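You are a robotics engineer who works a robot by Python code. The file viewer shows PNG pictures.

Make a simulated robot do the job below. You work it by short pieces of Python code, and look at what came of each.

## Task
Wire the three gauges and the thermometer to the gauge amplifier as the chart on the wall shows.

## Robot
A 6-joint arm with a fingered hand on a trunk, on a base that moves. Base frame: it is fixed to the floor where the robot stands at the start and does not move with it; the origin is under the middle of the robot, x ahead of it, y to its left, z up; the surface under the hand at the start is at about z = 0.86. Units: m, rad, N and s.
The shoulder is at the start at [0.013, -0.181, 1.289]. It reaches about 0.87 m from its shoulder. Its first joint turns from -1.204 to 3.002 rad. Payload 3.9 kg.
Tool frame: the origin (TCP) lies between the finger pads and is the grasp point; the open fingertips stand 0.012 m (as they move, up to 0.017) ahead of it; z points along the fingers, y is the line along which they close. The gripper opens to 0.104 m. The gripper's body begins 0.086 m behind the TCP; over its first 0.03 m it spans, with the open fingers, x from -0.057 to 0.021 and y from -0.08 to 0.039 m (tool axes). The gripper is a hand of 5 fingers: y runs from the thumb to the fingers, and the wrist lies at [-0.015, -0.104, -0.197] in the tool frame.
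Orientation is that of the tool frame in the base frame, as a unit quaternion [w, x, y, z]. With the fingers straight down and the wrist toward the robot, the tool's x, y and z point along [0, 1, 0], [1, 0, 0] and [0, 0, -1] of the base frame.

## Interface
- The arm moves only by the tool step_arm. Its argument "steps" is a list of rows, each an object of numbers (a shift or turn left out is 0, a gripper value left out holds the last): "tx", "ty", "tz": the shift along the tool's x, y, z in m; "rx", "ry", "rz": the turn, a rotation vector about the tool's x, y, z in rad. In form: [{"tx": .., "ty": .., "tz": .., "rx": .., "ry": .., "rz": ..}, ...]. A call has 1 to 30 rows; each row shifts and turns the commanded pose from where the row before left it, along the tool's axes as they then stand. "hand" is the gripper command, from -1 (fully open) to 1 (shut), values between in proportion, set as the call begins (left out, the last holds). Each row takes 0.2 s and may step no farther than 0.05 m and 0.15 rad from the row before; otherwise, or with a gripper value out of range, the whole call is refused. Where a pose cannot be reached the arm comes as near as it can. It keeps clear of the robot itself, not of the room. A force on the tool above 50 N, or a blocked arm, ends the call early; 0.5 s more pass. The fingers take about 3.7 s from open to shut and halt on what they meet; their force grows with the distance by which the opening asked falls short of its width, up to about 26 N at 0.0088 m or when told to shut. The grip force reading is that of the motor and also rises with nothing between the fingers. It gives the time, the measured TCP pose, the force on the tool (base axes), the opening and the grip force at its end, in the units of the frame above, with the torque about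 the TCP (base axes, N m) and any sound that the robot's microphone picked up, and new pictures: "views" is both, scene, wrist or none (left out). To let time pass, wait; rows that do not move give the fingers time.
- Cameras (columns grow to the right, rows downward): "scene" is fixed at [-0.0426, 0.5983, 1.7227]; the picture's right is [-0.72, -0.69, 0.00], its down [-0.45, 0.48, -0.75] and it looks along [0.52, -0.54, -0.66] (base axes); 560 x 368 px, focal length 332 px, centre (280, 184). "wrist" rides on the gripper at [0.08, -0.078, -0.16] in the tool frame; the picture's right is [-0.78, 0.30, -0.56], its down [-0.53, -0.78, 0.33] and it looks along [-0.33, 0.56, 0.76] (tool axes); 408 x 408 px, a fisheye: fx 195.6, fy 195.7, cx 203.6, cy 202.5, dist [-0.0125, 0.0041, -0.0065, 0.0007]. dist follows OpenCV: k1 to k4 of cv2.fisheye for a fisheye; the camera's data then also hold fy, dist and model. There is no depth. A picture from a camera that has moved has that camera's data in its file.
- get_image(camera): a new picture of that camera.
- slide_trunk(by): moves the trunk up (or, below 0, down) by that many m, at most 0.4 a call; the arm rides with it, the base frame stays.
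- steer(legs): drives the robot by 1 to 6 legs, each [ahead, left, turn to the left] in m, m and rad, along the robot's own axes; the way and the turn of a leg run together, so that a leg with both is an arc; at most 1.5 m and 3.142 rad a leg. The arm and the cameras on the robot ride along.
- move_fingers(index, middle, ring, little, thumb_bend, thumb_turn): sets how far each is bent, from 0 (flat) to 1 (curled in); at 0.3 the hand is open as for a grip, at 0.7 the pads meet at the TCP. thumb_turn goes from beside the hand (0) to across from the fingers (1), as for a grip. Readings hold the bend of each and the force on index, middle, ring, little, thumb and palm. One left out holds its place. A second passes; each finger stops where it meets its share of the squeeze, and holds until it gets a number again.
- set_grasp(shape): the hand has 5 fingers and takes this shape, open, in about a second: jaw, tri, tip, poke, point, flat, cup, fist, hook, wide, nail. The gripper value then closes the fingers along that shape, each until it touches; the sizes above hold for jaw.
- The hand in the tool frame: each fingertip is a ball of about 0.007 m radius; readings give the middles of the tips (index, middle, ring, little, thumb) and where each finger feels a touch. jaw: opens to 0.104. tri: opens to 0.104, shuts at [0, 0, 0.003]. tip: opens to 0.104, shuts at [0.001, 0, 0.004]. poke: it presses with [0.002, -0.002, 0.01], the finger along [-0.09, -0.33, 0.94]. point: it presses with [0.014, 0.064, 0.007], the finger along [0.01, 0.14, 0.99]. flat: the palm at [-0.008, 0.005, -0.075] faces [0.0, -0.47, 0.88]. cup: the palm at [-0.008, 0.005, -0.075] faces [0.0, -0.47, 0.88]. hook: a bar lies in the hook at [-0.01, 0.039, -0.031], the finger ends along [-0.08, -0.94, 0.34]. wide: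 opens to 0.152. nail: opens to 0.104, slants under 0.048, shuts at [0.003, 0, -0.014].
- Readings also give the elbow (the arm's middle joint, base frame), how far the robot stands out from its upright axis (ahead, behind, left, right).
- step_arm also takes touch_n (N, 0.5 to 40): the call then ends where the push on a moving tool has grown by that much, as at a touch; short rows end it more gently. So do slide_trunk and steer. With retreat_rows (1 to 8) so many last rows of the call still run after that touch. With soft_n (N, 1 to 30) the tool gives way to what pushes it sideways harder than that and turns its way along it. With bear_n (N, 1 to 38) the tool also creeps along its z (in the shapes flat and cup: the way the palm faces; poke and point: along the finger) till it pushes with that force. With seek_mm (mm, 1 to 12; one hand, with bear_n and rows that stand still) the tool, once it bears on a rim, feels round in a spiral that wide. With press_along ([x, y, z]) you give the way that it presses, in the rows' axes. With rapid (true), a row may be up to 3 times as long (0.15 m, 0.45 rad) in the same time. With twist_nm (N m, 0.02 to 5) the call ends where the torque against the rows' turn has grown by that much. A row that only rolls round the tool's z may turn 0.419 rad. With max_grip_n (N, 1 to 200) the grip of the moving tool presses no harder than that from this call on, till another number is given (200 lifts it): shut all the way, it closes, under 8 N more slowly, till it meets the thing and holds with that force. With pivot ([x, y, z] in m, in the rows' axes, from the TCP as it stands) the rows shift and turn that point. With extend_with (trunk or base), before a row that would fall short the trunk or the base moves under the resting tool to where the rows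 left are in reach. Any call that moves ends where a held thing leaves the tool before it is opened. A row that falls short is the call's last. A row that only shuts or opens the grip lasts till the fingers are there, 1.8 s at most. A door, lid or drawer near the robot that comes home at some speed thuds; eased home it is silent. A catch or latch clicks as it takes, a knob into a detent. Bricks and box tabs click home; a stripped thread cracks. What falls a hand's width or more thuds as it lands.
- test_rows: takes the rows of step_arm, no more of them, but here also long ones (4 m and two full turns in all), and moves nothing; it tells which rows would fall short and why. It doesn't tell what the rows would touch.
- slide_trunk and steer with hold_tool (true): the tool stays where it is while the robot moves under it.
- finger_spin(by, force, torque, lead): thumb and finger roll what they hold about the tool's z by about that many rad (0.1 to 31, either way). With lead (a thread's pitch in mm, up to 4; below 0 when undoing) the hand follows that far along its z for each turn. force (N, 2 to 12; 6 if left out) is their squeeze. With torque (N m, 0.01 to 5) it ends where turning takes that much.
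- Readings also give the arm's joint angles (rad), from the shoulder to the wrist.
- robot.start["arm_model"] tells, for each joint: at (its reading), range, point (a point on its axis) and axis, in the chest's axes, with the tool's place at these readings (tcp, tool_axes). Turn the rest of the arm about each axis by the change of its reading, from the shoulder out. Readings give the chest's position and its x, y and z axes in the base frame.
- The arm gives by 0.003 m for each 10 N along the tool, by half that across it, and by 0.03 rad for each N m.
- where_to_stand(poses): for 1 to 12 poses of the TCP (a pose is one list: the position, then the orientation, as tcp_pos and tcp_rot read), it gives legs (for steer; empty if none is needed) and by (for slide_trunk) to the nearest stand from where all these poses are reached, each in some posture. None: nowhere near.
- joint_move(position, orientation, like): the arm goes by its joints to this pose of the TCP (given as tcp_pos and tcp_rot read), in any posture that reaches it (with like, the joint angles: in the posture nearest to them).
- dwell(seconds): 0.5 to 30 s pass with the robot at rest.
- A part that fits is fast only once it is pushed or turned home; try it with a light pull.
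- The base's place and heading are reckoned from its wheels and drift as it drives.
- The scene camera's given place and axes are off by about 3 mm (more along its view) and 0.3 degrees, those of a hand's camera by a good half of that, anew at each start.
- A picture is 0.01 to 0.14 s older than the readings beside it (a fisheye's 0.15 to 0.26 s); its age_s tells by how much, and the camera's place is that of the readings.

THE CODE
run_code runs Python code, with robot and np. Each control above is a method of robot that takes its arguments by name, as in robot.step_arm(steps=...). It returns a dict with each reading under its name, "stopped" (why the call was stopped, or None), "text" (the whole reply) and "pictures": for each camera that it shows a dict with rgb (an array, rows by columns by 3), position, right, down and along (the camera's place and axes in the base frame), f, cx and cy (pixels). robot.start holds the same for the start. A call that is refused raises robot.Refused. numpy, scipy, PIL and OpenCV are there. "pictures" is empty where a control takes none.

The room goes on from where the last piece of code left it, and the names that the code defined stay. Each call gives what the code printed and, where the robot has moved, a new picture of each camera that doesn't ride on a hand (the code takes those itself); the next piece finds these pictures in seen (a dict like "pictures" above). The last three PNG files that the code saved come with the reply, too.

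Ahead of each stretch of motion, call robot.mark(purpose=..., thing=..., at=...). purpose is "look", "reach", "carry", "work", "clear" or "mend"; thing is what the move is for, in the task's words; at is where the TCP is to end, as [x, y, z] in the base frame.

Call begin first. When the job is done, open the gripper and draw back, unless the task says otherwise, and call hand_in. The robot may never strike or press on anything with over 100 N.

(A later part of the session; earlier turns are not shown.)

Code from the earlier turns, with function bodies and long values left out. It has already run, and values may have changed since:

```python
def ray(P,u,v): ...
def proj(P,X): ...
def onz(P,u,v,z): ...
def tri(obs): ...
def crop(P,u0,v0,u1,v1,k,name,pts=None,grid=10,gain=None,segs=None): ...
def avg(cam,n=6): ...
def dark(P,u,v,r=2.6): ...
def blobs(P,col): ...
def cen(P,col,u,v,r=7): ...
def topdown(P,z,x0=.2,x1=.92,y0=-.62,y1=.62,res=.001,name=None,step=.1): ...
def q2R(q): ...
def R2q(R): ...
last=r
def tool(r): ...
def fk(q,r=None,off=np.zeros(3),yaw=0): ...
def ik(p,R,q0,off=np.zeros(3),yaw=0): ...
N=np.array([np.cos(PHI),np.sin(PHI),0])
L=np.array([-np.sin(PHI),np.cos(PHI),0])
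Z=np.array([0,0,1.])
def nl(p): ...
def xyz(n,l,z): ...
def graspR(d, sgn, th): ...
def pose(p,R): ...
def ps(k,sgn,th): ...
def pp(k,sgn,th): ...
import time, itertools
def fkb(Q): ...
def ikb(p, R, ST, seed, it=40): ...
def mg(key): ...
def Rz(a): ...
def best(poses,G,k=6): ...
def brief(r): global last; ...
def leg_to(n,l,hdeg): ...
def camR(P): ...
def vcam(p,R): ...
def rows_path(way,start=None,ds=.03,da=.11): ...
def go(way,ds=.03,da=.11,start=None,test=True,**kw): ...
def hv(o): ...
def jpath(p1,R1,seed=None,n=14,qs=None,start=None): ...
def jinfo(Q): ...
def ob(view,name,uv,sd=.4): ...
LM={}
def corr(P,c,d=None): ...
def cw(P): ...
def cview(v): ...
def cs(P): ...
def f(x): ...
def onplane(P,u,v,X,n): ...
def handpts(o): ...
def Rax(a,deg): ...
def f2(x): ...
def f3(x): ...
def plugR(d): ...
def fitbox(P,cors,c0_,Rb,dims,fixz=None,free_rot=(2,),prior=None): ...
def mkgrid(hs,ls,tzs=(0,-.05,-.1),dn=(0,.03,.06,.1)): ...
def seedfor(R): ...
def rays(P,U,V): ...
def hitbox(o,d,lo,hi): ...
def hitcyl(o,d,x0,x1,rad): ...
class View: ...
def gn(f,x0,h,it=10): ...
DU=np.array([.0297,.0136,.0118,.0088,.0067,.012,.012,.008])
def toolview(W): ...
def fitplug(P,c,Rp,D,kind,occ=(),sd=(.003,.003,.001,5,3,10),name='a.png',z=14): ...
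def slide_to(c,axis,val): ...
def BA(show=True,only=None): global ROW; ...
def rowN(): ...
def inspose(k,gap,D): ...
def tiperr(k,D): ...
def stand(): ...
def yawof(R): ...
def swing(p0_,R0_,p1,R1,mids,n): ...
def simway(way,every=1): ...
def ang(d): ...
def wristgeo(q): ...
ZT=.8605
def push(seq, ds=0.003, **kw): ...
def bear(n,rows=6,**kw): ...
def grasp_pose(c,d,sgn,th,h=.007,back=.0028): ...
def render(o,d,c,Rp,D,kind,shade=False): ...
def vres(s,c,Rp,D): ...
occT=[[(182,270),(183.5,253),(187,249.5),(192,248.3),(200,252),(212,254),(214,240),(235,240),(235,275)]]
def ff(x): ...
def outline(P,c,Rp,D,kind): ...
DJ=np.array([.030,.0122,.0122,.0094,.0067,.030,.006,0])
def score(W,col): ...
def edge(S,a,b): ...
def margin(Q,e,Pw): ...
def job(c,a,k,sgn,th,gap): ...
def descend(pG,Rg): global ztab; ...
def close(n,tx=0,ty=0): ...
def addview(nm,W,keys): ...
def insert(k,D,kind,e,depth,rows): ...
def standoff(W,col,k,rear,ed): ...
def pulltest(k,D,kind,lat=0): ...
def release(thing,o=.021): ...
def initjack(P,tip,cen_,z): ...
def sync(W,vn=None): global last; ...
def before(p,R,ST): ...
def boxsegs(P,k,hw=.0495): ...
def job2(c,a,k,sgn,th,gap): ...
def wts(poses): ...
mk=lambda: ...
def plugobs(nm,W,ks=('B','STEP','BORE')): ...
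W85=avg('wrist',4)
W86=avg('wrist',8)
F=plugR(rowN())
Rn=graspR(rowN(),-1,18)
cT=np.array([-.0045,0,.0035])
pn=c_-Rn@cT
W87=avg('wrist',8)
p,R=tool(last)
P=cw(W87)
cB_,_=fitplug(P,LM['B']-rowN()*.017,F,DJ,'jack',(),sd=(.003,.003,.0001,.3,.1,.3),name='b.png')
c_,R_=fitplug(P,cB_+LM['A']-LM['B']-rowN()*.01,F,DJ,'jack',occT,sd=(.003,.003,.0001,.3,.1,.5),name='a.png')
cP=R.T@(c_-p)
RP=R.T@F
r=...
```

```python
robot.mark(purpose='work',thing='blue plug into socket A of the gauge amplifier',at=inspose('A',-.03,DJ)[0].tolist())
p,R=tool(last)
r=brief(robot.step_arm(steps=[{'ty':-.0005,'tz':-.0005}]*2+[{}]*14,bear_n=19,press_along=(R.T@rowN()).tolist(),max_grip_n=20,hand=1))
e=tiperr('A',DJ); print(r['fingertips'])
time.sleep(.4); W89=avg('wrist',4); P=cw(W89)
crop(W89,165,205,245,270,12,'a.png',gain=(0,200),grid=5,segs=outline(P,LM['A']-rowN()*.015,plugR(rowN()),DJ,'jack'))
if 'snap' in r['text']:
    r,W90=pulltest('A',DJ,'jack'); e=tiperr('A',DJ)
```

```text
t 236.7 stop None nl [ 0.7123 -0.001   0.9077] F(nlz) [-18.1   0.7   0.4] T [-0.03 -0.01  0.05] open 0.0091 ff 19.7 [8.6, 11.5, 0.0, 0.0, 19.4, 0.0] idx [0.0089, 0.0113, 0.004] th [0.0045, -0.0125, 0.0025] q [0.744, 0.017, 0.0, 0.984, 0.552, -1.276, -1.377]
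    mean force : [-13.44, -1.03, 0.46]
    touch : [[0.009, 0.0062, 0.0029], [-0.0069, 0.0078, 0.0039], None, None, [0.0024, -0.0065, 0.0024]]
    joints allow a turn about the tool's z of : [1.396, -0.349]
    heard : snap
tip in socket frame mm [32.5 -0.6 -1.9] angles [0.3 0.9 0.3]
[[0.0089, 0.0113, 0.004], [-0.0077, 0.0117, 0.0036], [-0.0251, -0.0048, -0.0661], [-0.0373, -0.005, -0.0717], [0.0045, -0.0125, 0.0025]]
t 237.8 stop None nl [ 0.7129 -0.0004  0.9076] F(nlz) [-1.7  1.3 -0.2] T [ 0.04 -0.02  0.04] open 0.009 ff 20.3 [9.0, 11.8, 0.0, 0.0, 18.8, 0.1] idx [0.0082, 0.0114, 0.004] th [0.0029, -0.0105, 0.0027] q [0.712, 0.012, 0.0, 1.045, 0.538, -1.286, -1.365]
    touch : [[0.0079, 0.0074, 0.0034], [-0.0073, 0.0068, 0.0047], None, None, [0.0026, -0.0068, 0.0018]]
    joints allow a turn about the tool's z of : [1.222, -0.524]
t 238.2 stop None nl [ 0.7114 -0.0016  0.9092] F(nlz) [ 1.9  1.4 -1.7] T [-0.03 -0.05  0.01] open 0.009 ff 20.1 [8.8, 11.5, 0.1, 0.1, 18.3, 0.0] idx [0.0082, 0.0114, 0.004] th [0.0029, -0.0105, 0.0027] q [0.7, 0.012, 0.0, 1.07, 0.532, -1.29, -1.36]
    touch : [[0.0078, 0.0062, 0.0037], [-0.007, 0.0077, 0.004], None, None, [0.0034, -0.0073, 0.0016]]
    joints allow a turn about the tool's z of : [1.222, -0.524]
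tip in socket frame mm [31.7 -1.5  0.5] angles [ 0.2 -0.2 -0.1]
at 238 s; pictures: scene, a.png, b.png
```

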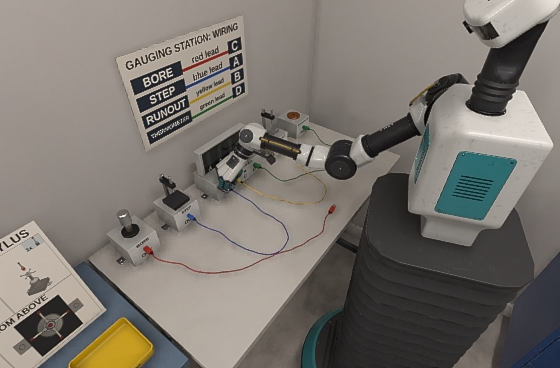

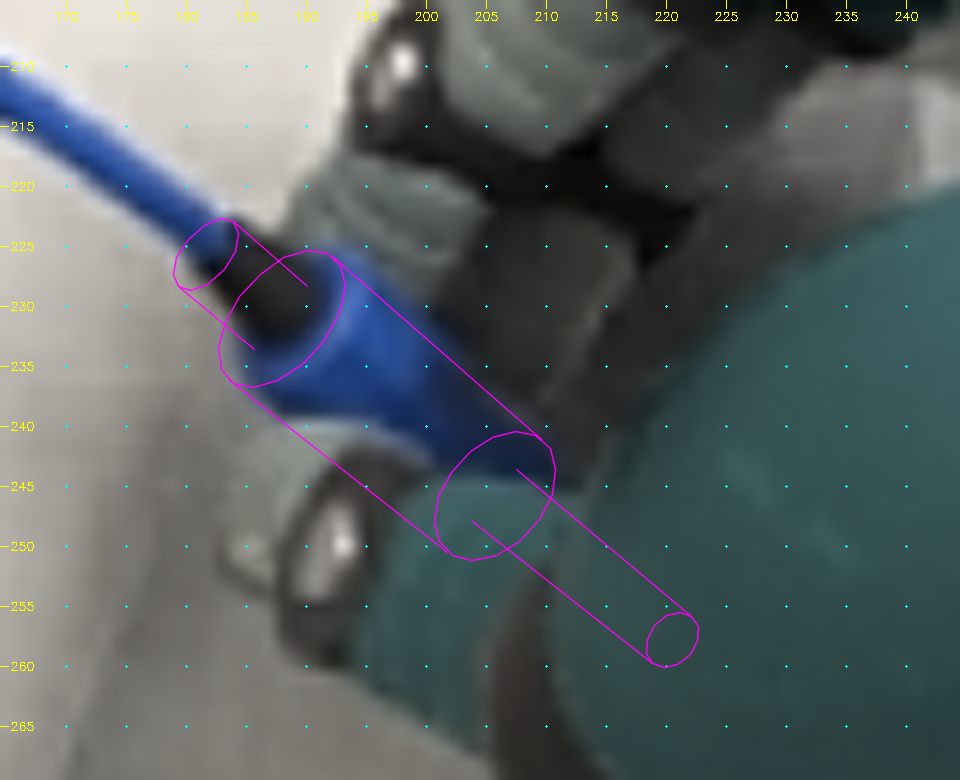

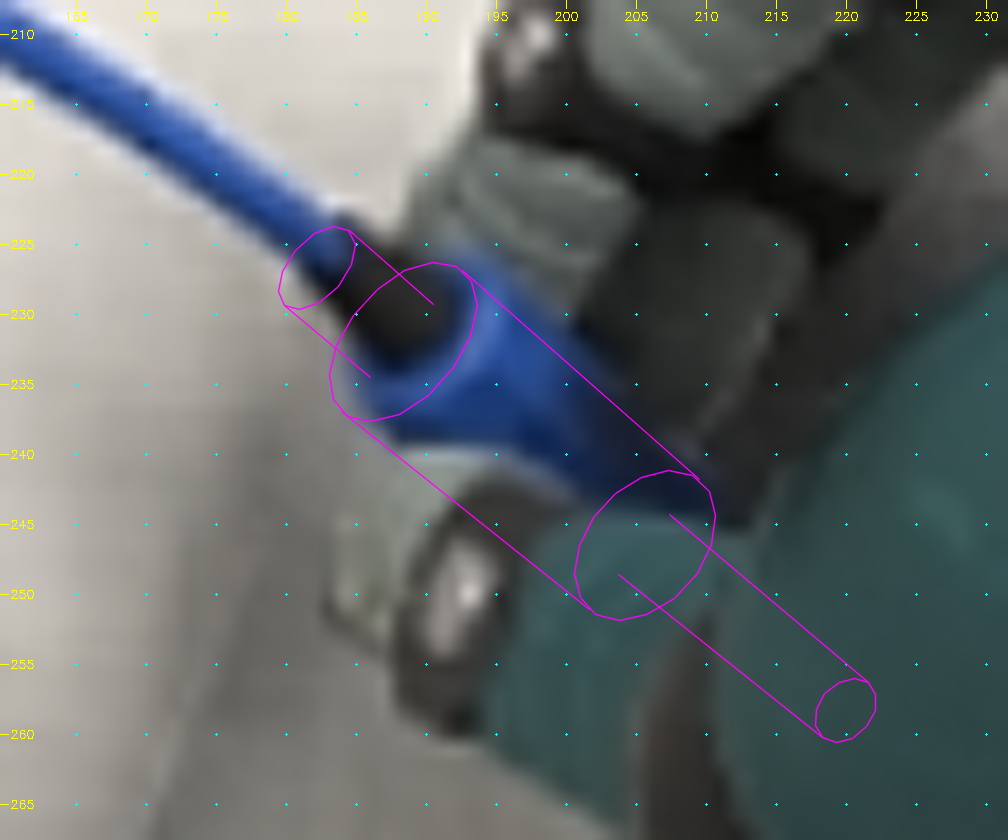

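```python
S8=avg('scene',10); Ps=cs(S8)
c0_=onz(Ps,*cen(Ps,'red',332,209,4),ZT+.006)
cs_,Rs_=fitplug(Ps,c0_+.003*L,plugR(Rz(-85)@N),DU,'usb',sd=(.003,.003,.0001,.3,.1,10),name='a.png'); print(nl(cs_),ang(Rs_[:,0]))
topdown(Ps,ZT+.003,name='b.png')
dR=Rs_[:,0]*[1,1,0]; dR/=np.linalg.norm(dR); cr1=cs_-.003*L
pG,Rg=grasp_pose(cr1,dR,-1,7,back=.004)
pH=pG+Rg@np.array([.008,-.002,-.03])
pc,Rc=tool(last); pl=pc+xyz(-.008,0,.028)
mk=lambda pl,Rc:[(pl,Rc,.012)]+swing(pl,Rc,pH,Rg,[pl+xyz(-.06,-.015,.02),pH+xyz(.10,.03,.03)],14)
way=mk(pl,Rc)
simway(way+[(pG,Rg)]); t=go(way+[(pG,Rg)],ds=.05,da=.15,test='only')
```

```text
dx mm [-0.3 -1.  -0. ] roll,pitch,yaw [-0.  -0.   1.9] sd [0.5 0.2 0.1 0.3 0.1 0.9] rms 0.42
[ 0.3742 -0.1712  0.8665] -83.07773948183338
0 [ 0.703 -0.002  0.937] [ 0.69  0.02  0.    1.19  0.53 -1.38 -1.3 ] [0.] sv [-0.104] elb [ 0.35 -0.16  1.1 ] wr [ 0.66 -0.11  1.13] cam [ 0.58 -0.08  1.06]
1 [ 0.689 -0.006  0.941] [ 0.61 -0.    0.    1.32  0.46 -1.39 -1.17] [0.] sv [-0.121] elb [ 0.33 -0.16  1.08] wr [ 0.64 -0.11  1.13] cam [ 0.56 -0.07  1.07]
2 [ 0.671 -0.013  0.943] [ 0.54 -0.02  0.    1.45  0.38 -1.4  -1.05] [0.] sv [-0.136] elb [ 0.31 -0.16  1.07] wr [ 0.61 -0.11  1.14] cam [ 0.54 -0.06  1.07]
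3 [ 0.651 -0.023  0.944] [ 0.46 -0.05  0.    1.57  0.3  -1.42 -0.94] [0.] sv [-0.142] elb [ 0.29 -0.16  1.05] wr [ 0.58 -0.11  1.14] cam [ 0.51 -0.06  1.07]
4 [ 0.629 -0.034  0.944] [ 0.38 -0.07  0.    1.69  0.23 -1.43 -0.85] [0.] sv [-0.135] elb [ 0.26 -0.16  1.04] wr [ 0.55 -0.12  1.14] cam [ 0.49 -0.06  1.08]
5 [ 0.604 -0.047  0.943] [ 0.3  -0.1   0.    1.79  0.15 -1.44 -0.76] [0.] sv [-0.127] elb [ 0.23 -0.16  1.03] wr [ 0.52 -0.12  1.14] cam [ 0.46 -0.06  1.08]
6 [ 0.579 -0.06   0.941] [ 0.21 -0.14  0.    1.89  0.06 -1.44 -0.68] [0.] sv [-0.119] elb [ 0.21 -0.16  1.02] wr [ 0.49 -0.13  1.14] cam [ 0.44 -0.06  1.08]
7 [ 0.552 -0.074  0.938] [ 0.12 -0.17  0.    1.99 -0.02 -1.44 -0.61] [0.] sv [-0.112] elb [ 0.17 -0.16  1.02] wr [ 0.46 -0.13  1.13] cam [ 0.42 -0.06  1.07]
8 [ 0.524 -0.089  0.934] [ 0.03 -0.22  0.    2.07 -0.1  -1.42 -0.54] [0.] sv [-0.105] elb [ 0.14 -0.16  1.02] wr [ 0.43 -0.14  1.13] cam [ 0.39 -0.06  1.07]
9 [ 0.497 -0.103  0.93 ] [-0.06 -0.26  0.    2.14 -0.18 -1.4  -0.49] [0.] sv [-0.099] elb [ 0.11 -0.15  1.02] wr [ 0.4  -0.15  1.13] cam [ 0.37 -0.06  1.07]
10 [ 0.47  -0.117  0.925] [-0.15 -0.32  0.    2.21 -0.25 -1.35 -0.43] [0.] sv [-0.094] elb [ 0.08 -0.15  1.02] wr [ 0.37 -0.15  1.12] cam [ 0.35 -0.06  1.07]
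11 [ 0.443 -0.13   0.919] [-0.24 -0.38  0.    2.26 -0.32 -1.29 -0.38] [0.] sv [-0.09] elb [ 0.04 -0.14  1.03] wr [ 0.34 -0.16  1.12] cam [ 0.33 -0.07  1.06]
12 [ 0.417 -0.141  0.914] [-0.34 -0.4   0.    2.29 -0.39 -1.22 -0.32] [0.018] sv [-0.087] elb [ 0.02 -0.14  1.04] wr [ 0.32 -0.17  1.11] cam [ 0.31 -0.07  1.06]
13 [ 0.393 -0.151  0.907] [-0.42 -0.4   0.    2.32 -0.45 -1.14 -0.27] [0.046] sv [-0.085] elb [-0.01 -0.15  1.05] wr [ 0.29 -0.18  1.11] cam [ 0.29 -0.07  1.05]
14 [ 0.37  -0.158  0.901] [-0.5  -0.4   0.    2.33 -0.51 -1.06 -0.2 ] [0.075] sv [-0.085] elb [-0.03 -0.16  1.06] wr [ 0.28 -0.18  1.1 ] cam [ 0.28 -0.07  1.05]
15 [ 0.374 -0.17   0.872] [-0.53 -0.4   0.    2.25 -0.47 -1.   -0.05] [0.016] sv [-0.094] elb [-0.04 -0.16  1.06] wr [ 0.27 -0.18  1.07] cam [ 0.28 -0.08  1.02]
18 rows; would fall short: row 10, 11, 12, 13, 14, 15, 16, 17, 18 (row 10: the arm would meet the robot's body; short by 0.018 m and 0.07 rad; no clear posture reaches the last pose from here; it does with the base 0.071 m ahead and 0.071 to the left; it does with the tool turned by [0.14, 0.227, -0.017] rad about the base axes; with extend_with the robot looks for a place from which the rows are in reach)
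fingertips at the last pose, as now bent (base frame): [[0.399, -0.117, 0.867], [0.402, -0.131, 0.869], [0.389, -0.144, 0.94], [0.391, -0.155, 0.947], [0.378, -0.127, 0.869]]
at 238 s; pictures: scene, a.png, b.png
```

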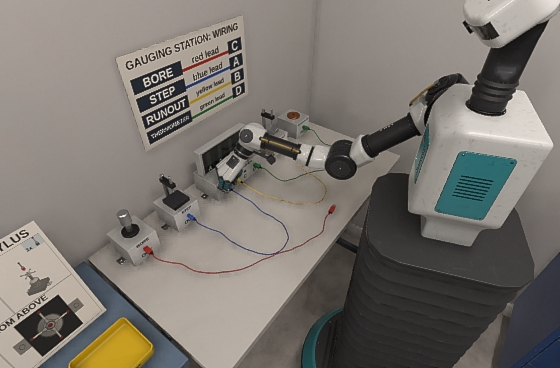

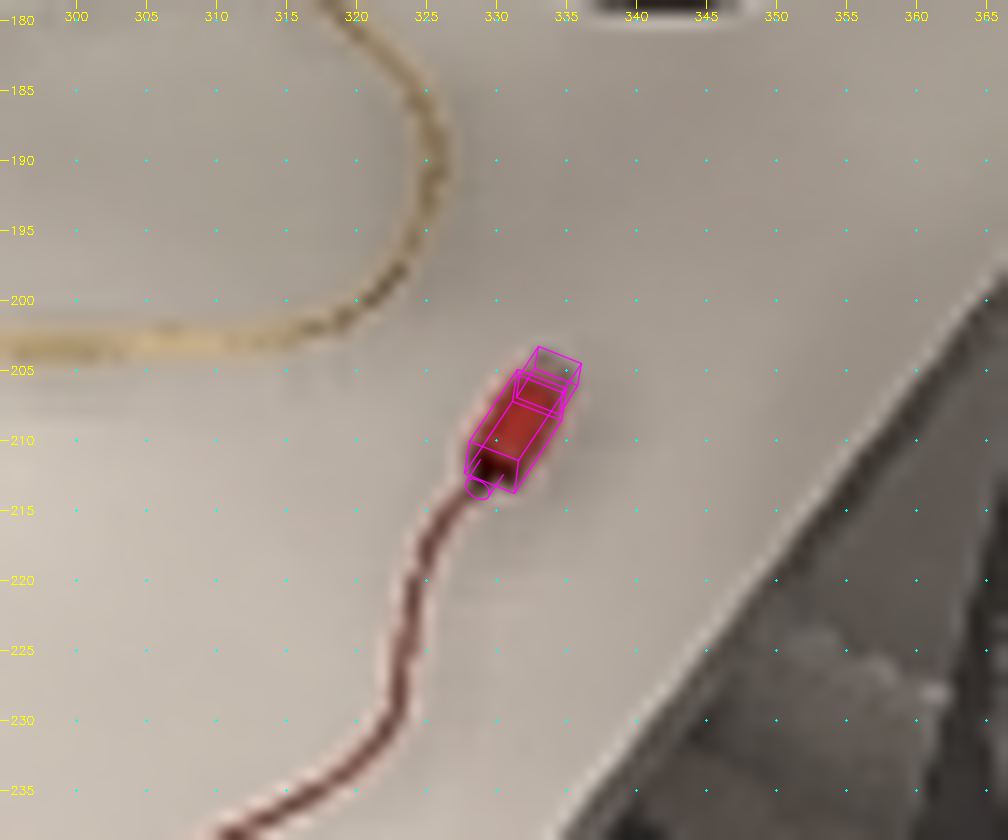

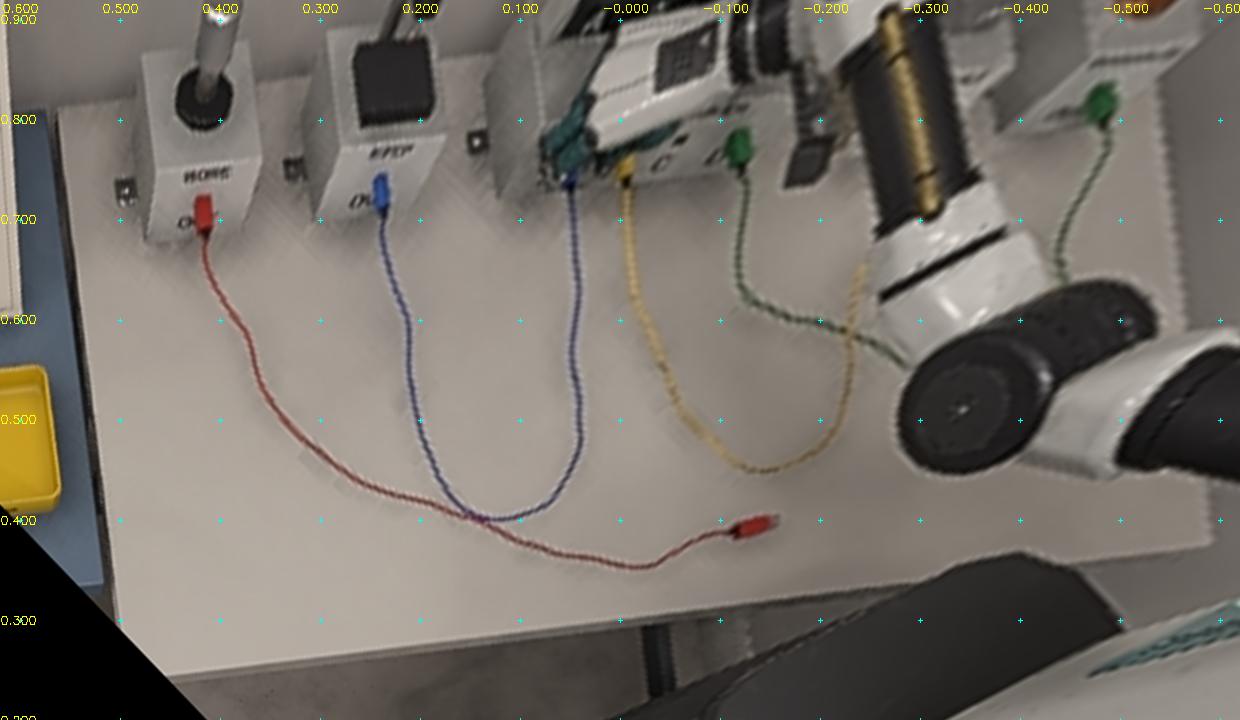

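```python
G=np.array([[n,l,np.radians(h),stand()[3]] for n in (-.01,0,.01,.02,.03,.04,.05) for l in np.arange(-.2,.06,.0125) for h in np.arange(15,56,2.5)])
JC=job2((.374,-.174),-83,'C',-1,7,.04); JC[2]=(JC[2][0]+.06*Z,JC[2][1])
best(JC,G,25); print(stand())
```

```text
[ 0.     -0.2     0.8727  0.0507] [0.36 0.38 0.39 0.6  0.38 0.56]
[ 0.     -0.1875  0.829   0.0507] [0.35 0.37 0.4  0.58 0.35 0.53]
[ 0.     -0.175   0.829   0.0507] [0.43 0.35 0.38 0.59 0.37 0.55]
[ 0.01   -0.175   0.829   0.0507] [0.34 0.34 0.34 0.64 0.44 0.6 ]
[ 0.     -0.1625  0.7854  0.0507] [0.43 0.35 0.39 0.57 0.33 0.52]
[ 0.01   -0.1625  0.7854  0.0507] [0.35 0.33 0.35 0.62 0.41 0.58]
[ 0.01   -0.15    0.7418  0.0507] [0.35 0.32 0.36 0.59 0.37 0.55]
[ 0.01   -0.1375  0.6981  0.0507] [0.37 0.32 0.38 0.57 0.33 0.52]
[ 0.     -0.175   0.7854  0.0507] [0.35 0.36 0.42 0.56 0.31 0.51]
[-0.01   -0.2     0.8727  0.0507] [0.45 0.41 0.43 0.55 0.3  0.5 ]
[ 0.     -0.1375  0.7418  0.0507] [0.43 0.31 0.39 0.55 0.3  0.5 ]
[ 0.     -0.15    0.7854  0.0507] [0.44 0.31 0.29 0.58 0.34 0.53]
[ 0.02   -0.125   0.6545  0.0507] [0.3  0.29 0.36 0.59 0.37 0.54]
[ 0.01   -0.1375  0.7418  0.0507] [0.42 0.29 0.35 0.6  0.38 0.56]
[ 0.02   -0.1125  0.6109  0.0507] [0.33 0.29 0.38 0.56 0.32 0.51]
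[ 0.01   -0.125   0.6981  0.0507] [0.41 0.29 0.37 0.57 0.34 0.53]
[ 0.01   -0.1125  0.6545  0.0507] [0.41 0.28 0.39 0.54 0.29 0.49]
[ 0.     -0.15    0.7418  0.0507] [0.44 0.34 0.41 0.54 0.28 0.49]
[ 0.02   -0.1375  0.6981  0.0507] [0.28 0.28 0.34 0.62 0.41 0.57]
[ 0.     -0.2     0.829   0.0507] [0.28 0.28 0.43 0.56 0.33 0.52]
[-0.01   -0.175   0.829   0.0507] [0.49 0.37 0.41 0.54 0.28 0.49]
[ 0.01   -0.125   0.6545  0.0507] [0.38 0.31 0.4  0.54 0.28 0.49]
[ 0.02   -0.1375  0.7418  0.0507] [0.36 0.27 0.3  0.65 0.46 0.61]
[ 0.01   -0.2     0.8727  0.0507] [0.27 0.28 0.35 0.65 0.45 0.61]
[ 0.02   -0.125   0.6981  0.0507] [0.39 0.27 0.32 0.62 0.42 0.58]
    [-0.44 -0.22  0.    2.16 -0.67 -1.23  0.64] elbow [ 0.016 -0.347  1.035] wrist [ 0.269 -0.178  1.071]
    [-0.4  -0.21  0.    2.24 -0.65 -1.34  0.57] elbow [ 0.026 -0.34   1.03 ] wrist [ 0.277 -0.178  1.101]
    [-0.26  0.89  0.    2.24  0.43 -1.23  0.54] elbow [ 0.324 -0.493  1.131] wrist [ 0.457 -0.214  1.185]
    [ 0.44  0.69  0.    1.21  1.09 -1.24 -1.02] elbow [ 0.392 -0.34   1.12 ] wrist [ 0.682 -0.215  1.11 ]
    [ 0.65  0.66  0.    0.9   1.05 -1.26 -1.2 ] elbow [ 0.415 -0.297  1.146] wrist [ 0.718 -0.215  1.11 ]
    [ 0.54  0.71  0.    1.15  1.09 -1.3  -1.04] elbow [ 0.407 -0.328  1.136] wrist [ 0.702 -0.215  1.14 ]
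[ 0.0589 -0.0728  0.3596  0.0507]
at 238 s; pictures: none, as the robot has not moved
```

```python
ST7=np.array([.011,-.112,np.radians(38)])
p1,R1=before(pH,Rg,ST7); p2,_=before(pG,Rg,ST7); print(nl(p1),ang(R1[:,0]),leg_to(ST7[0],ST7[1],38))
mk=lambda pl,Rc:[(pl,Rc,.012)]+swing(pl,Rc,p1,R1,[pl+xyz(-.05,-.03,.025),p1+xyz(.07,.07,.04)],13)
way=mk(pl,Rc)
simway(way+[(p2,R1)]); t=go(way+[(p2,R1)],ds=.05,da=.15,test='only')
best(JC,np.array([np.r_[ST7,stand()[3]]]),1)
```

```text
[ 0.3879 -0.2245  0.9011] 79.52316422785456 [-0.061200383140951164, -0.0107336138724786, 0.30367151713747675]
0 [ 0.703 -0.002  0.937] [ 0.69  0.02  0.    1.19  0.53 -1.38 -1.3 ] [0.] sv [-0.104] elb [ 0.35 -0.16  1.1 ] wr [ 0.66 -0.11  1.13] cam [ 0.58 -0.08  1.06]
1 [ 0.689 -0.01   0.942] [ 0.6  -0.    0.    1.34  0.44 -1.38 -1.14] [0.] sv [-0.123] elb [ 0.33 -0.16  1.08] wr [ 0.63 -0.11  1.14] cam [ 0.56 -0.07  1.07]
2 [ 0.671 -0.022  0.946] [ 0.52 -0.02  0.    1.48  0.35 -1.4  -0.99] [0.] sv [-0.141] elb [ 0.31 -0.16  1.06] wr [ 0.6  -0.11  1.14] cam [ 0.53 -0.06  1.07]
3 [ 0.649 -0.035  0.947] [ 0.43 -0.05  0.    1.62  0.25 -1.41 -0.86] [0.] sv [-0.14] elb [ 0.28 -0.16  1.05] wr [ 0.57 -0.12  1.14] cam [ 0.51 -0.06  1.08]
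4 [ 0.624 -0.051  0.948] [ 0.34 -0.07  0.    1.74  0.15 -1.42 -0.73] [0.] sv [-0.131] elb [ 0.25 -0.17  1.04] wr [ 0.54 -0.12  1.14] cam [ 0.48 -0.06  1.08]
5 [ 0.597 -0.069  0.947] [ 0.25 -0.1   0.    1.86  0.05 -1.43 -0.62] [0.] sv [-0.122] elb [ 0.22 -0.17  1.03] wr [ 0.51 -0.13  1.14] cam [ 0.46 -0.06  1.08]
6 [ 0.568 -0.088  0.945] [ 0.15 -0.14  0.    1.97 -0.04 -1.43 -0.52] [0.] sv [-0.114] elb [ 0.19 -0.17  1.02] wr [ 0.47 -0.14  1.14] cam [ 0.43 -0.06  1.08]
7 [ 0.538 -0.108  0.942] [ 0.06 -0.17  0.    2.06 -0.14 -1.43 -0.42] [0.] sv [-0.106] elb [ 0.16 -0.17  1.01] wr [ 0.44 -0.15  1.14] cam [ 0.41 -0.06  1.08]
8 [ 0.509 -0.129  0.937] [-0.04 -0.2   0.    2.14 -0.23 -1.4  -0.32] [0.] sv [-0.1] elb [ 0.12 -0.17  1.01] wr [ 0.41 -0.16  1.13] cam [ 0.39 -0.07  1.08]
9 [ 0.48  -0.149  0.932] [-0.14 -0.23  0.    2.21 -0.31 -1.37 -0.22] [0.] sv [-0.094] elb [ 0.09 -0.17  1.02] wr [ 0.38 -0.17  1.13] cam [ 0.37 -0.07  1.07]
10 [ 0.453 -0.169  0.925] [-0.24 -0.26  0.    2.26 -0.38 -1.33 -0.11] [0.] sv [-0.09] elb [ 0.06 -0.17  1.02] wr [ 0.35 -0.18  1.12] cam [ 0.35 -0.08  1.07]
11 [ 0.428 -0.189  0.918] [-0.33 -0.27  0.    2.29 -0.45 -1.28  0.03] [0.] sv [-0.088] elb [ 0.03 -0.18  1.03] wr [ 0.32 -0.18  1.12] cam [ 0.34 -0.09  1.06]
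12 [ 0.406 -0.207  0.91 ] [-0.42 -0.27  0.    2.3  -0.51 -1.24  0.18] [0.] sv [-0.087] elb [ 0.   -0.19  1.04] wr [ 0.3  -0.19  1.11] cam [ 0.33 -0.1   1.06]
13 [ 0.388 -0.225  0.901] [-0.49 -0.26  0.    2.3  -0.57 -1.21  0.35] [0.] sv [-0.088] elb [-0.02 -0.2   1.04] wr [ 0.29 -0.2   1.1 ] cam [ 0.33 -0.11  1.05]
14 [ 0.388 -0.236  0.872] [-0.53 -0.17  0.    2.22 -0.53 -1.14  0.46] [0.] sv [-0.097] elb [-0.02 -0.23  1.04] wr [ 0.29 -0.21  1.07] cam [ 0.33 -0.12  1.02]
17 rows; would fall short: row 10, 11, 12, 13, 14, 15, 16, 17 (row 10: the arm would meet the robot's body; short by 0.028 m and 0.105 rad; no clear posture reaches the last pose from here; it does with the base 0.071 m ahead and 0.071 to the left; it does with the tool turned by [0.192, 0.175, -0.017] rad about the base axes; with extend_with the robot looks for a place from which the rows are in reach)
fingertips at the last pose, as now bent (base frame): [[0.423, -0.185, 0.867], [0.422, -0.2, 0.869], [0.405, -0.208, 0.94], [0.404, -0.219, 0.947], [0.4, -0.188, 0.869]]
[ 0.011  -0.112   0.6632  0.0507] [0.4  0.28 0.37 0.56 0.31 0.51]
    [-0.53 -0.15  0.    2.23 -0.52 -1.15  0.47] elbow [-0.013 -0.297  1.044] wrist [ 0.269 -0.178  1.071]
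    [-0.49 -0.13  0.    2.32 -0.5  -1.26  0.42] elbow [-0.002 -0.292  1.037] wrist [ 0.277 -0.178  1.101]
    [-0.22  0.85  0.    2.25  0.54 -1.21  0.3 ] elbow [ 0.266 -0.455  1.119] wrist [ 0.457 -0.214  1.185]
    [ 0.55  0.58  0.    1.15  1.04 -1.37 -1.19] elbow [ 0.374 -0.284  1.116] wrist [ 0.682 -0.215  1.11 ]
    [ 0.78  0.54  0.    0.79  0.98 -1.35 -1.37] elbow [ 0.407 -0.245  1.154] wrist [ 0.718 -0.215  1.11 ]
    [ 0.65  0.58  0.    1.08  1.02 -1.42 -1.2 ] elbow [ 0.392 -0.272  1.135] wrist [ 0.702 -0.215  1.14 ]
at 238 s; pictures: scene
```

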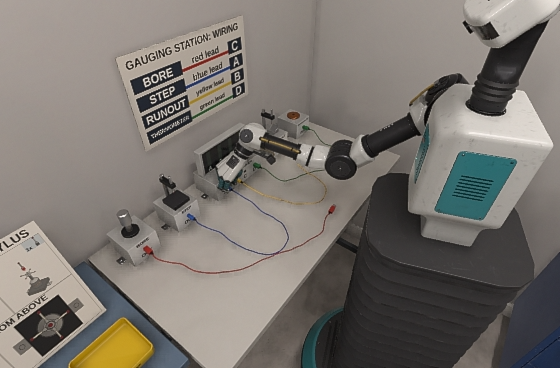

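```python
margin0=margin
def margin(Q,e,Pw): return np.minimum(margin0(Q,e,Pw),np.where(Q[:,3]>1.8,(Q[:,1]+.12)*1.5,9))
G=np.array([[n,l,np.radians(h),stand()[3]] for n in (-.02,-.01,0,.01,.02,.03,.04,.05) for l in np.arange(-.2,.1,.0125) for h in np.arange(15,61,2.5)])
best(JC,G,20)
```

```text
[ 0.02   -0.05    0.5672  0.0507] [0.24 0.2  0.24 0.54 0.27 0.49]
[ 0.03   -0.025   0.48    0.0507] [0.27 0.19 0.38 0.51 0.22 0.46]
[ 0.03   -0.0375  0.5236  0.0507] [0.23 0.18 0.33 0.55 0.3  0.5 ]
[ 0.02   -0.0375  0.5236  0.0507] [0.28 0.21 0.39 0.5  0.18 0.44]
[ 0.03   -0.0125  0.48    0.0507] [0.31 0.18 0.29 0.51 0.21 0.45]
[ 0.     -0.0875  0.6545  0.0507] [0.19 0.24 0.29 0.5  0.18 0.44]
[0.05   0.     0.3491 0.0507] [0.22 0.18 0.39 0.49 0.18 0.44]
[ 0.04   -0.0125  0.4363  0.0507] [0.28 0.17 0.36 0.53 0.25 0.47]
[ 0.02   -0.05    0.5236  0.0507] [0.17 0.21 0.4  0.5  0.19 0.44]
[0.04   0.     0.4363 0.0507] [0.3  0.17 0.37 0.52 0.24 0.47]
[0.05   0.0125 0.3491 0.0507] [0.3  0.17 0.39 0.49 0.17 0.43]
[ 0.04   -0.025   0.48    0.0507] [0.23 0.17 0.33 0.57 0.33 0.52]
[ 0.05   -0.0125  0.3927  0.0507] [0.17 0.17 0.35 0.54 0.28 0.49]
[ 0.04   -0.0375  0.5236  0.0507] [0.18 0.16 0.24 0.61 0.39 0.56]
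[0.05   0.     0.3927 0.0507] [0.29 0.16 0.35 0.54 0.27 0.48]
[ 0.03   -0.0375  0.48    0.0507] [0.16 0.19 0.38 0.51 0.23 0.46]
[ 0.02   -0.025   0.5236  0.0507] [0.33 0.2  0.16 0.5  0.17 0.44]
[ 0.04   -0.025   0.4363  0.0507] [0.16 0.18 0.36 0.53 0.26 0.47]
[0.05   0.025  0.3927 0.0507] [0.29 0.16 0.23 0.52 0.25 0.47]
[0.05   0.0125 0.3927 0.0507] [0.29 0.16 0.36 0.53 0.26 0.48]
    [-0.63  0.04  0.    2.28 -0.38 -1.11  0.51] elbow [-0.014 -0.299  1.056] wrist [ 0.269 -0.178  1.071]
    [-0.6   0.08  0.    2.37 -0.34 -1.23  0.49] elbow [-0.    -0.305  1.052] wrist [ 0.277 -0.178  1.101]
    [-0.4   1.14  0.    2.25  0.62 -0.94  0.42] elbow [ 0.265 -0.463  1.2  ] wrist [ 0.457 -0.214  1.185]
    [ 0.57  0.57  0.    1.12  1.06 -1.42 -1.28] elbow [ 0.368 -0.252  1.119] wrist [ 0.682 -0.215  1.11 ]
    [ 0.82  0.53  0.    0.74  0.98 -1.4  -1.47] elbow [ 0.407 -0.212  1.161] wrist [ 0.718 -0.215  1.11 ]
    [ 0.68  0.57  0.    1.05  1.03 -1.47 -1.29] elbow [ 0.387 -0.24   1.138] wrist [ 0.702 -0.215  1.14 ]
at 238 s; pictures: none, as the robot has not moved
```

```python
ST7=np.array([.03,-.03,np.radians(29)])
pH=pG+Rg@np.array([.004,.002,-.03])
p1,R1=before(pH,Rg,ST7); p2,_=before(pG,Rg,ST7); print(nl(p1),ang(R1[:,0]),leg_to(ST7[0],ST7[1],29))
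mk=lambda pl,Rc:[(pl,Rc,.012)]+swing(pl,Rc,p1,R1,[pl+xyz(-.05,-.04,.025),p1+xyz(.12,.04,.035)],14)
way=mk(pl,Rc)
simway(way+[(p2,R1)]); t=go(way+[(p2,R1)],ds=.05,da=.15,test='only')
best(JC,np.array([np.r_[ST7,stand()[3]]]),1)
```

```text
[ 0.3807 -0.2536  0.9016] 88.52316422785456 [-0.00830271202538793, 0.05107071594999052, 0.1465918844579871]
0 [ 0.703 -0.002  0.937] [ 0.69  0.02  0.    1.19  0.53 -1.38 -1.3 ] [0.] sv [-0.104] elb [ 0.35 -0.16  1.1 ] wr [ 0.66 -0.11  1.13] cam [ 0.58 -0.08  1.06]
1 [ 0.691 -0.012  0.942] [ 0.61  0.01  0.    1.33  0.46 -1.39 -1.17] [0.] sv [-0.121] elb [ 0.33 -0.16  1.08] wr [ 0.64 -0.11  1.13] cam [ 0.56 -0.08  1.07]
2 [ 0.676 -0.026  0.945] [ 0.54  0.    0.    1.46  0.4  -1.4  -1.04] [0.] sv [-0.137] elb [ 0.31 -0.17  1.07] wr [ 0.61 -0.12  1.14] cam [ 0.54 -0.07  1.07]
3 [ 0.658 -0.043  0.947] [ 0.46  0.    0.    1.58  0.34 -1.42 -0.91] [0.] sv [-0.142] elb [ 0.29 -0.18  1.05] wr [ 0.59 -0.13  1.14] cam [ 0.52 -0.08  1.08]
4 [ 0.639 -0.062  0.947] [ 0.37  0.    0.    1.7   0.28 -1.43 -0.8 ] [0.] sv [-0.134] elb [ 0.27 -0.19  1.04] wr [ 0.56 -0.14  1.14] cam [ 0.5  -0.08  1.08]
5 [ 0.617 -0.083  0.946] [ 0.29  0.01  0.    1.81  0.22 -1.44 -0.68] [0.] sv [-0.125] elb [ 0.25 -0.2   1.03] wr [ 0.53 -0.15  1.14] cam [ 0.48 -0.09  1.08]
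6 [ 0.593 -0.105  0.945] [ 0.2   0.02  0.    1.92  0.16 -1.44 -0.57] [0.] sv [-0.116] elb [ 0.22 -0.21  1.02] wr [ 0.5  -0.17  1.14] cam [ 0.46 -0.09  1.08]
7 [ 0.568 -0.128  0.942] [ 0.1   0.03  0.    2.02  0.11 -1.44 -0.46] [0.] sv [-0.107] elb [ 0.19 -0.22  1.01] wr [ 0.47 -0.18  1.14] cam [ 0.43 -0.1   1.08]
8 [ 0.542 -0.15   0.938] [ 0.01  0.04  0.    2.11  0.06 -1.43 -0.34] [0.] sv [-0.098] elb [ 0.16 -0.24  1.01] wr [ 0.44 -0.19  1.13] cam [ 0.41 -0.11  1.08]
9 [ 0.516 -0.172  0.934] [-0.1   0.06  0.    2.18  0.01 -1.41 -0.22] [0.] sv [-0.091] elb [ 0.13 -0.26  1.01] wr [ 0.41 -0.21  1.13] cam [ 0.39 -0.12  1.07]
10 [ 0.488 -0.193  0.928] [-0.2   0.07  0.    2.25 -0.05 -1.38 -0.1 ] [0.] sv [-0.084] elb [ 0.1  -0.27  1.01] wr [ 0.39 -0.22  1.13] cam [ 0.37 -0.13  1.07]
11 [ 0.461 -0.212  0.922] [-0.31  0.07  0.    2.3  -0.12 -1.34  0.02] [0.] sv [-0.079] elb [ 0.07 -0.29  1.02] wr [ 0.36 -0.23  1.12] cam [ 0.35 -0.14  1.07]
12 [ 0.434 -0.229  0.916] [-0.42  0.06  0.    2.34 -0.19 -1.3   0.14] [0.] sv [-0.076] elb [ 0.04 -0.29  1.03] wr [ 0.33 -0.24  1.11] cam [ 0.34 -0.14  1.06]
13 [ 0.407 -0.243  0.909] [-0.51  0.03  0.    2.36 -0.27 -1.25  0.26] [0.] sv [-0.075] elb [ 0.01 -0.3   1.04] wr [ 0.3  -0.24  1.11] cam [ 0.32 -0.15  1.05]
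14 [ 0.381 -0.254  0.902] [-0.6  -0.02  0.    2.38 -0.35 -1.2   0.37] [0.] sv [-0.076] elb [-0.02 -0.29  1.05] wr [ 0.28 -0.24  1.1 ] cam [ 0.31 -0.15  1.05]
15 [ 0.378 -0.261  0.872] [-0.64  0.03  0.    2.29 -0.35 -1.09  0.45] [0.] sv [-0.087] elb [-0.03 -0.31  1.06] wr [ 0.27 -0.25  1.07] cam [ 0.3  -0.16  1.02]
18 rows; would fall short: row 17 (row 17: the arm would meet the robot's body; short by 0.028 m and 0.105 rad; another posture of the arm reaches the last pose; with extend_with the robot looks for a place from which the rows are in reach)
fingertips at the last pose, as now bent (base frame): [[0.415, -0.209, 0.867], [0.416, -0.223, 0.869], [0.401, -0.234, 0.94], [0.402, -0.246, 0.947], [0.393, -0.215, 0.87]]
[ 0.03   -0.03    0.5061  0.0507] [0.27 0.18 0.36 0.54 0.27 0.49]
    [-0.65  0.06  0.    2.29 -0.34 -1.09  0.47] elbow [-0.02  -0.285  1.06 ] wrist [ 0.269 -0.178  1.071]
    [-0.62  0.1   0.    2.38 -0.31 -1.21  0.45] elbow [-0.007 -0.291  1.055] wrist [ 0.277 -0.178  1.101]
    [-0.33  1.04  0.    2.26  0.67 -1.02  0.28] elbow [ 0.242 -0.444  1.172] wrist [ 0.457 -0.214  1.185]
    [ 0.59  0.53  0.    1.12  1.03 -1.46 -1.31] elbow [ 0.367 -0.239  1.116] wrist [ 0.682 -0.215  1.11 ]
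    [ 0.83  0.49  0.    0.74  0.95 -1.42 -1.49] elbow [ 0.407 -0.203  1.16 ] wrist [ 0.718 -0.215  1.11 ]
    [ 0.7   0.53  0.    1.04  1.01 -1.5  -1.32] elbow [ 0.387 -0.228  1.137] wrist [ 0.702 -0.215  1.14 ]
at 238 s; pictures: scene
```

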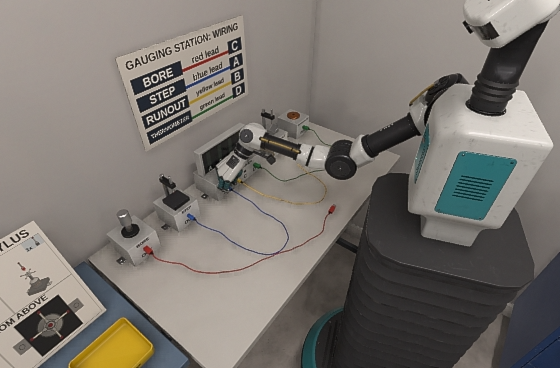

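```python
ST7=np.array([.033,-.012,np.radians(29)])
pH=pG+Rg@np.array([.003,.002,-.03])
p1,R1=before(pH,Rg,ST7); p2,_=before(pG,Rg,ST7); print(nl(p1),ang(R1[:,0]),leg_to(ST7[0],ST7[1],29))
way=mk(pl,Rc)
simway(way+[(p2,R1)]); t=go(way+[(p2,R1)],ds=.05,da=.15,test='only')
best(JC,np.array([np.r_[ST7,stand()[3]]]),1)
```

```text
[ 0.375  -0.272   0.9017] 88.52316422785456 [0.001980081393775363, 0.06616578552695727, 0.1465918844579871]
0 [ 0.703 -0.002  0.937] [ 0.69  0.02  0.    1.19  0.53 -1.38 -1.3 ] [0.] sv [-0.104] elb [ 0.35 -0.16  1.1 ] wr [ 0.66 -0.11  1.13] cam [ 0.58 -0.08  1.06]
1 [ 0.691 -0.012  0.942] [ 0.61  0.01  0.    1.33  0.46 -1.39 -1.17] [0.] sv [-0.121] elb [ 0.33 -0.16  1.08] wr [ 0.64 -0.11  1.14] cam [ 0.56 -0.08  1.07]
2 [ 0.676 -0.027  0.945] [ 0.53  0.01  0.    1.46  0.4  -1.4  -1.04] [0.] sv [-0.137] elb [ 0.31 -0.17  1.07] wr [ 0.61 -0.12  1.14] cam [ 0.54 -0.08  1.07]
3 [ 0.658 -0.045  0.947] [ 0.45  0.01  0.    1.59  0.34 -1.42 -0.91] [0.] sv [-0.141] elb [ 0.29 -0.18  1.05] wr [ 0.59 -0.13  1.14] cam [ 0.52 -0.08  1.08]
4 [ 0.637 -0.066  0.947] [ 0.37  0.01  0.    1.71  0.28 -1.43 -0.8 ] [0.] sv [-0.133] elb [ 0.27 -0.19  1.04] wr [ 0.56 -0.14  1.14] cam [ 0.5  -0.08  1.08]
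5 [ 0.615 -0.088  0.947] [ 0.28  0.03  0.    1.83  0.23 -1.44 -0.68] [0.] sv [-0.124] elb [ 0.24 -0.2   1.03] wr [ 0.53 -0.16  1.14] cam [ 0.47 -0.09  1.08]
6 [ 0.591 -0.112  0.945] [ 0.18  0.04  0.    1.94  0.19 -1.44 -0.56] [0.] sv [-0.114] elb [ 0.22 -0.22  1.02] wr [ 0.5  -0.17  1.14] cam [ 0.45 -0.1   1.08]
7 [ 0.565 -0.137  0.942] [ 0.08  0.07  0.    2.04  0.14 -1.44 -0.44] [0.] sv [-0.104] elb [ 0.19 -0.24  1.01] wr [ 0.47 -0.19  1.14] cam [ 0.43 -0.11  1.08]
8 [ 0.539 -0.161  0.938] [-0.02  0.09  0.    2.13  0.1  -1.42 -0.32] [0.] sv [-0.095] elb [ 0.16 -0.26  1.01] wr [ 0.44 -0.21  1.13] cam [ 0.41 -0.12  1.08]
9 [ 0.512 -0.185  0.934] [-0.13  0.12  0.    2.21  0.05 -1.4  -0.18] [0.] sv [-0.086] elb [ 0.13 -0.28  1.01] wr [ 0.41 -0.22  1.13] cam [ 0.39 -0.13  1.07]
10 [ 0.484 -0.208  0.928] [-0.25  0.15  0.    2.28 -0.   -1.36 -0.04] [0.] sv [-0.079] elb [ 0.1  -0.3   1.02] wr [ 0.38 -0.23  1.13] cam [ 0.37 -0.14  1.07]
11 [ 0.456 -0.229  0.922] [-0.37  0.17  0.    2.33 -0.07 -1.32  0.1 ] [0.] sv [-0.073] elb [ 0.07 -0.32  1.02] wr [ 0.35 -0.24  1.12] cam [ 0.35 -0.15  1.07]
12 [ 0.428 -0.246  0.916] [-0.48  0.18  0.    2.36 -0.14 -1.27  0.24] [0.] sv [-0.069] elb [ 0.03 -0.34  1.04] wr [ 0.32 -0.25  1.11] cam [ 0.33 -0.16  1.06]
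13 [ 0.401 -0.261  0.909] [-0.58  0.16  0.    2.38 -0.22 -1.22  0.37] [0.] sv [-0.067] elb [ 0.   -0.34  1.05] wr [ 0.3  -0.26  1.11] cam [ 0.32 -0.17  1.05]
14 [ 0.375 -0.272  0.902] [-0.67  0.11  0.    2.39 -0.31 -1.18  0.48] [0.] sv [-0.069] elb [-0.03 -0.33  1.06] wr [ 0.27 -0.26  1.1 ] cam [ 0.3  -0.17  1.05]
15 [ 0.373 -0.279  0.872] [-0.7   0.14  0.    2.3  -0.32 -1.07  0.54] [0.] sv [-0.081] elb [-0.03 -0.34  1.07] wr [ 0.27 -0.27  1.07] cam [ 0.3  -0.18  1.02]
18 rows; every row is in reach
fingertips at the last pose, as now bent (base frame): [[0.411, -0.227, 0.867], [0.413, -0.241, 0.869], [0.397, -0.252, 0.94], [0.398, -0.264, 0.947], [0.39, -0.233, 0.869]]
[ 0.033  -0.012   0.5061  0.0507] [ 0.3   0.17 -1.    0.55  0.3   0.5 ]
    [-0.71  0.17  0.    2.3  -0.31 -1.07  0.57] elbow [-0.013 -0.304  1.074] wrist [ 0.269 -0.178  1.071]
    [-0.69  0.23  0.    2.39 -0.27 -1.18  0.58] elbow [ 0.003 -0.318  1.074] wrist [ 0.277 -0.178  1.101]
    [-0.54  1.35  0.    2.24  0.59 -0.74  0.56] elbow [ 0.275 -0.451  1.261] wrist [ 0.459 -0.208  1.183]
    [ 0.57  0.57  0.    1.14  1.08 -1.46 -1.32] elbow [ 0.367 -0.235  1.117] wrist [ 0.682 -0.215  1.11 ]
    [ 0.8   0.52  0.    0.77  0.99 -1.43 -1.5 ] elbow [ 0.406 -0.198  1.157] wrist [ 0.718 -0.215  1.11 ]
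    [ 0.67  0.57  0.    1.06  1.05 -1.51 -1.33] elbow [ 0.386 -0.225  1.136] wrist [ 0.702 -0.215  1.14 ]
at 238 s; pictures: scene
```

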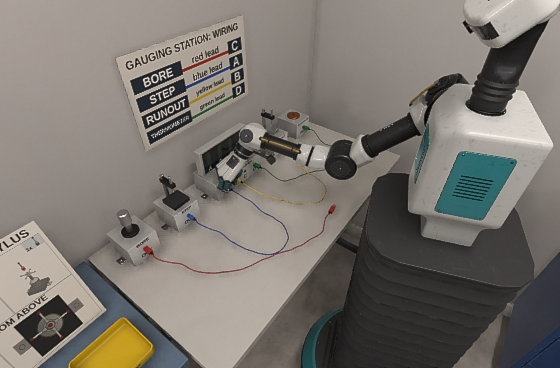

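```python
ST7=np.array([.033,-.015,np.radians(29)]); p1,R1=before(pH,Rg,ST7)
pl,Rc=release('blue plug in socket A',.023)
pl=pl+.004*Z
robot.mark(purpose='reach',thing='right plug of the red lead',at=pG.tolist())
r=go(mk(pl,Rc),ds=.05,da=.15,test=False)
assert r['stopped'] is None
r=brief(robot.steer(legs=[leg_to(ST7[0],ST7[1],29)])); print(stand(),np.degrees(stand()[2]))
time.sleep(.8); W91=avg('wrist',8); crop(W91,0,0,408,408,3,'b.png'); CUR=7
P=cw(W91); sync(W91); addview('W91',W91,['C'])
uv=cen(P,'red',*proj(P,cr1),10); print(uv)
crop(W91,155,210,230,275,12,'a.png',gain=(0,200),grid=5,segs=outline(P,cr1,Rs_,DU,'usb'))
```

```text
t 239.5 stop None nl [ 0.7089 -0.0013  0.9088] F(nlz) [ 1.1 -0.8  0.4] T [0.02 0.01 0.01] open 0.0238 ff 0.1 [0.0, 0.1, 0.0, 0.1, 0.0, 0.0] idx [0.0082, 0.0183, 0.0038] th [-0.0004, -0.0193, 0.0036] q [0.698, 0.01, 0.0, 1.075, 0.532, -1.293, -1.356]
    mean force : [0.96, 0.74, -0.75]
    joints allow a turn about the tool's z of : [1.222, -0.524]
t 244.1 stop None nl [ 0.3779 -0.2704  0.9   ] F(nlz) [0.  0.2 0.8] T [ 0.03 -0.02  0.04] open 0.0236 ff 0.0 [0.0, 0.1, 0.0, 0.1, 0.0, 0.0] idx [0.0082, 0.0183, 0.0038] th [-0.0004, -0.0193, 0.0036] q [-0.654, 0.07, 0.0, 2.379, -0.319, -1.171, 0.433]
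    joints allow a turn about the tool's z of : [0.0, -0.873]
t 245.7 stop None nl [ 0.3755 -0.1631  0.8985] F(nlz) [ 0.  -0.6  0.7] T [ 0.01 -0.    0.01] open 0.0236 ff 0.1 [0.1, 0.0, 0.1, 0.0, 0.0, 0.0] idx [0.0082, 0.0183, 0.0038] th [-0.0004, -0.0193, 0.0036] q [-0.656, 0.079, 0.0, 2.377, -0.316, -1.171, 0.445]
[ 0.0312 -0.0116  0.5016  0.0507] 28.736904400545626
sync by [0.0004 0.0005 0.0012]
W91 C [247.47  92.87] vs [247.35  91.95]
(np.float64(182.24133703589743), np.float64(244.3642495397882))
at 246 s; pictures: scene, b.png, t.png, a.png
```

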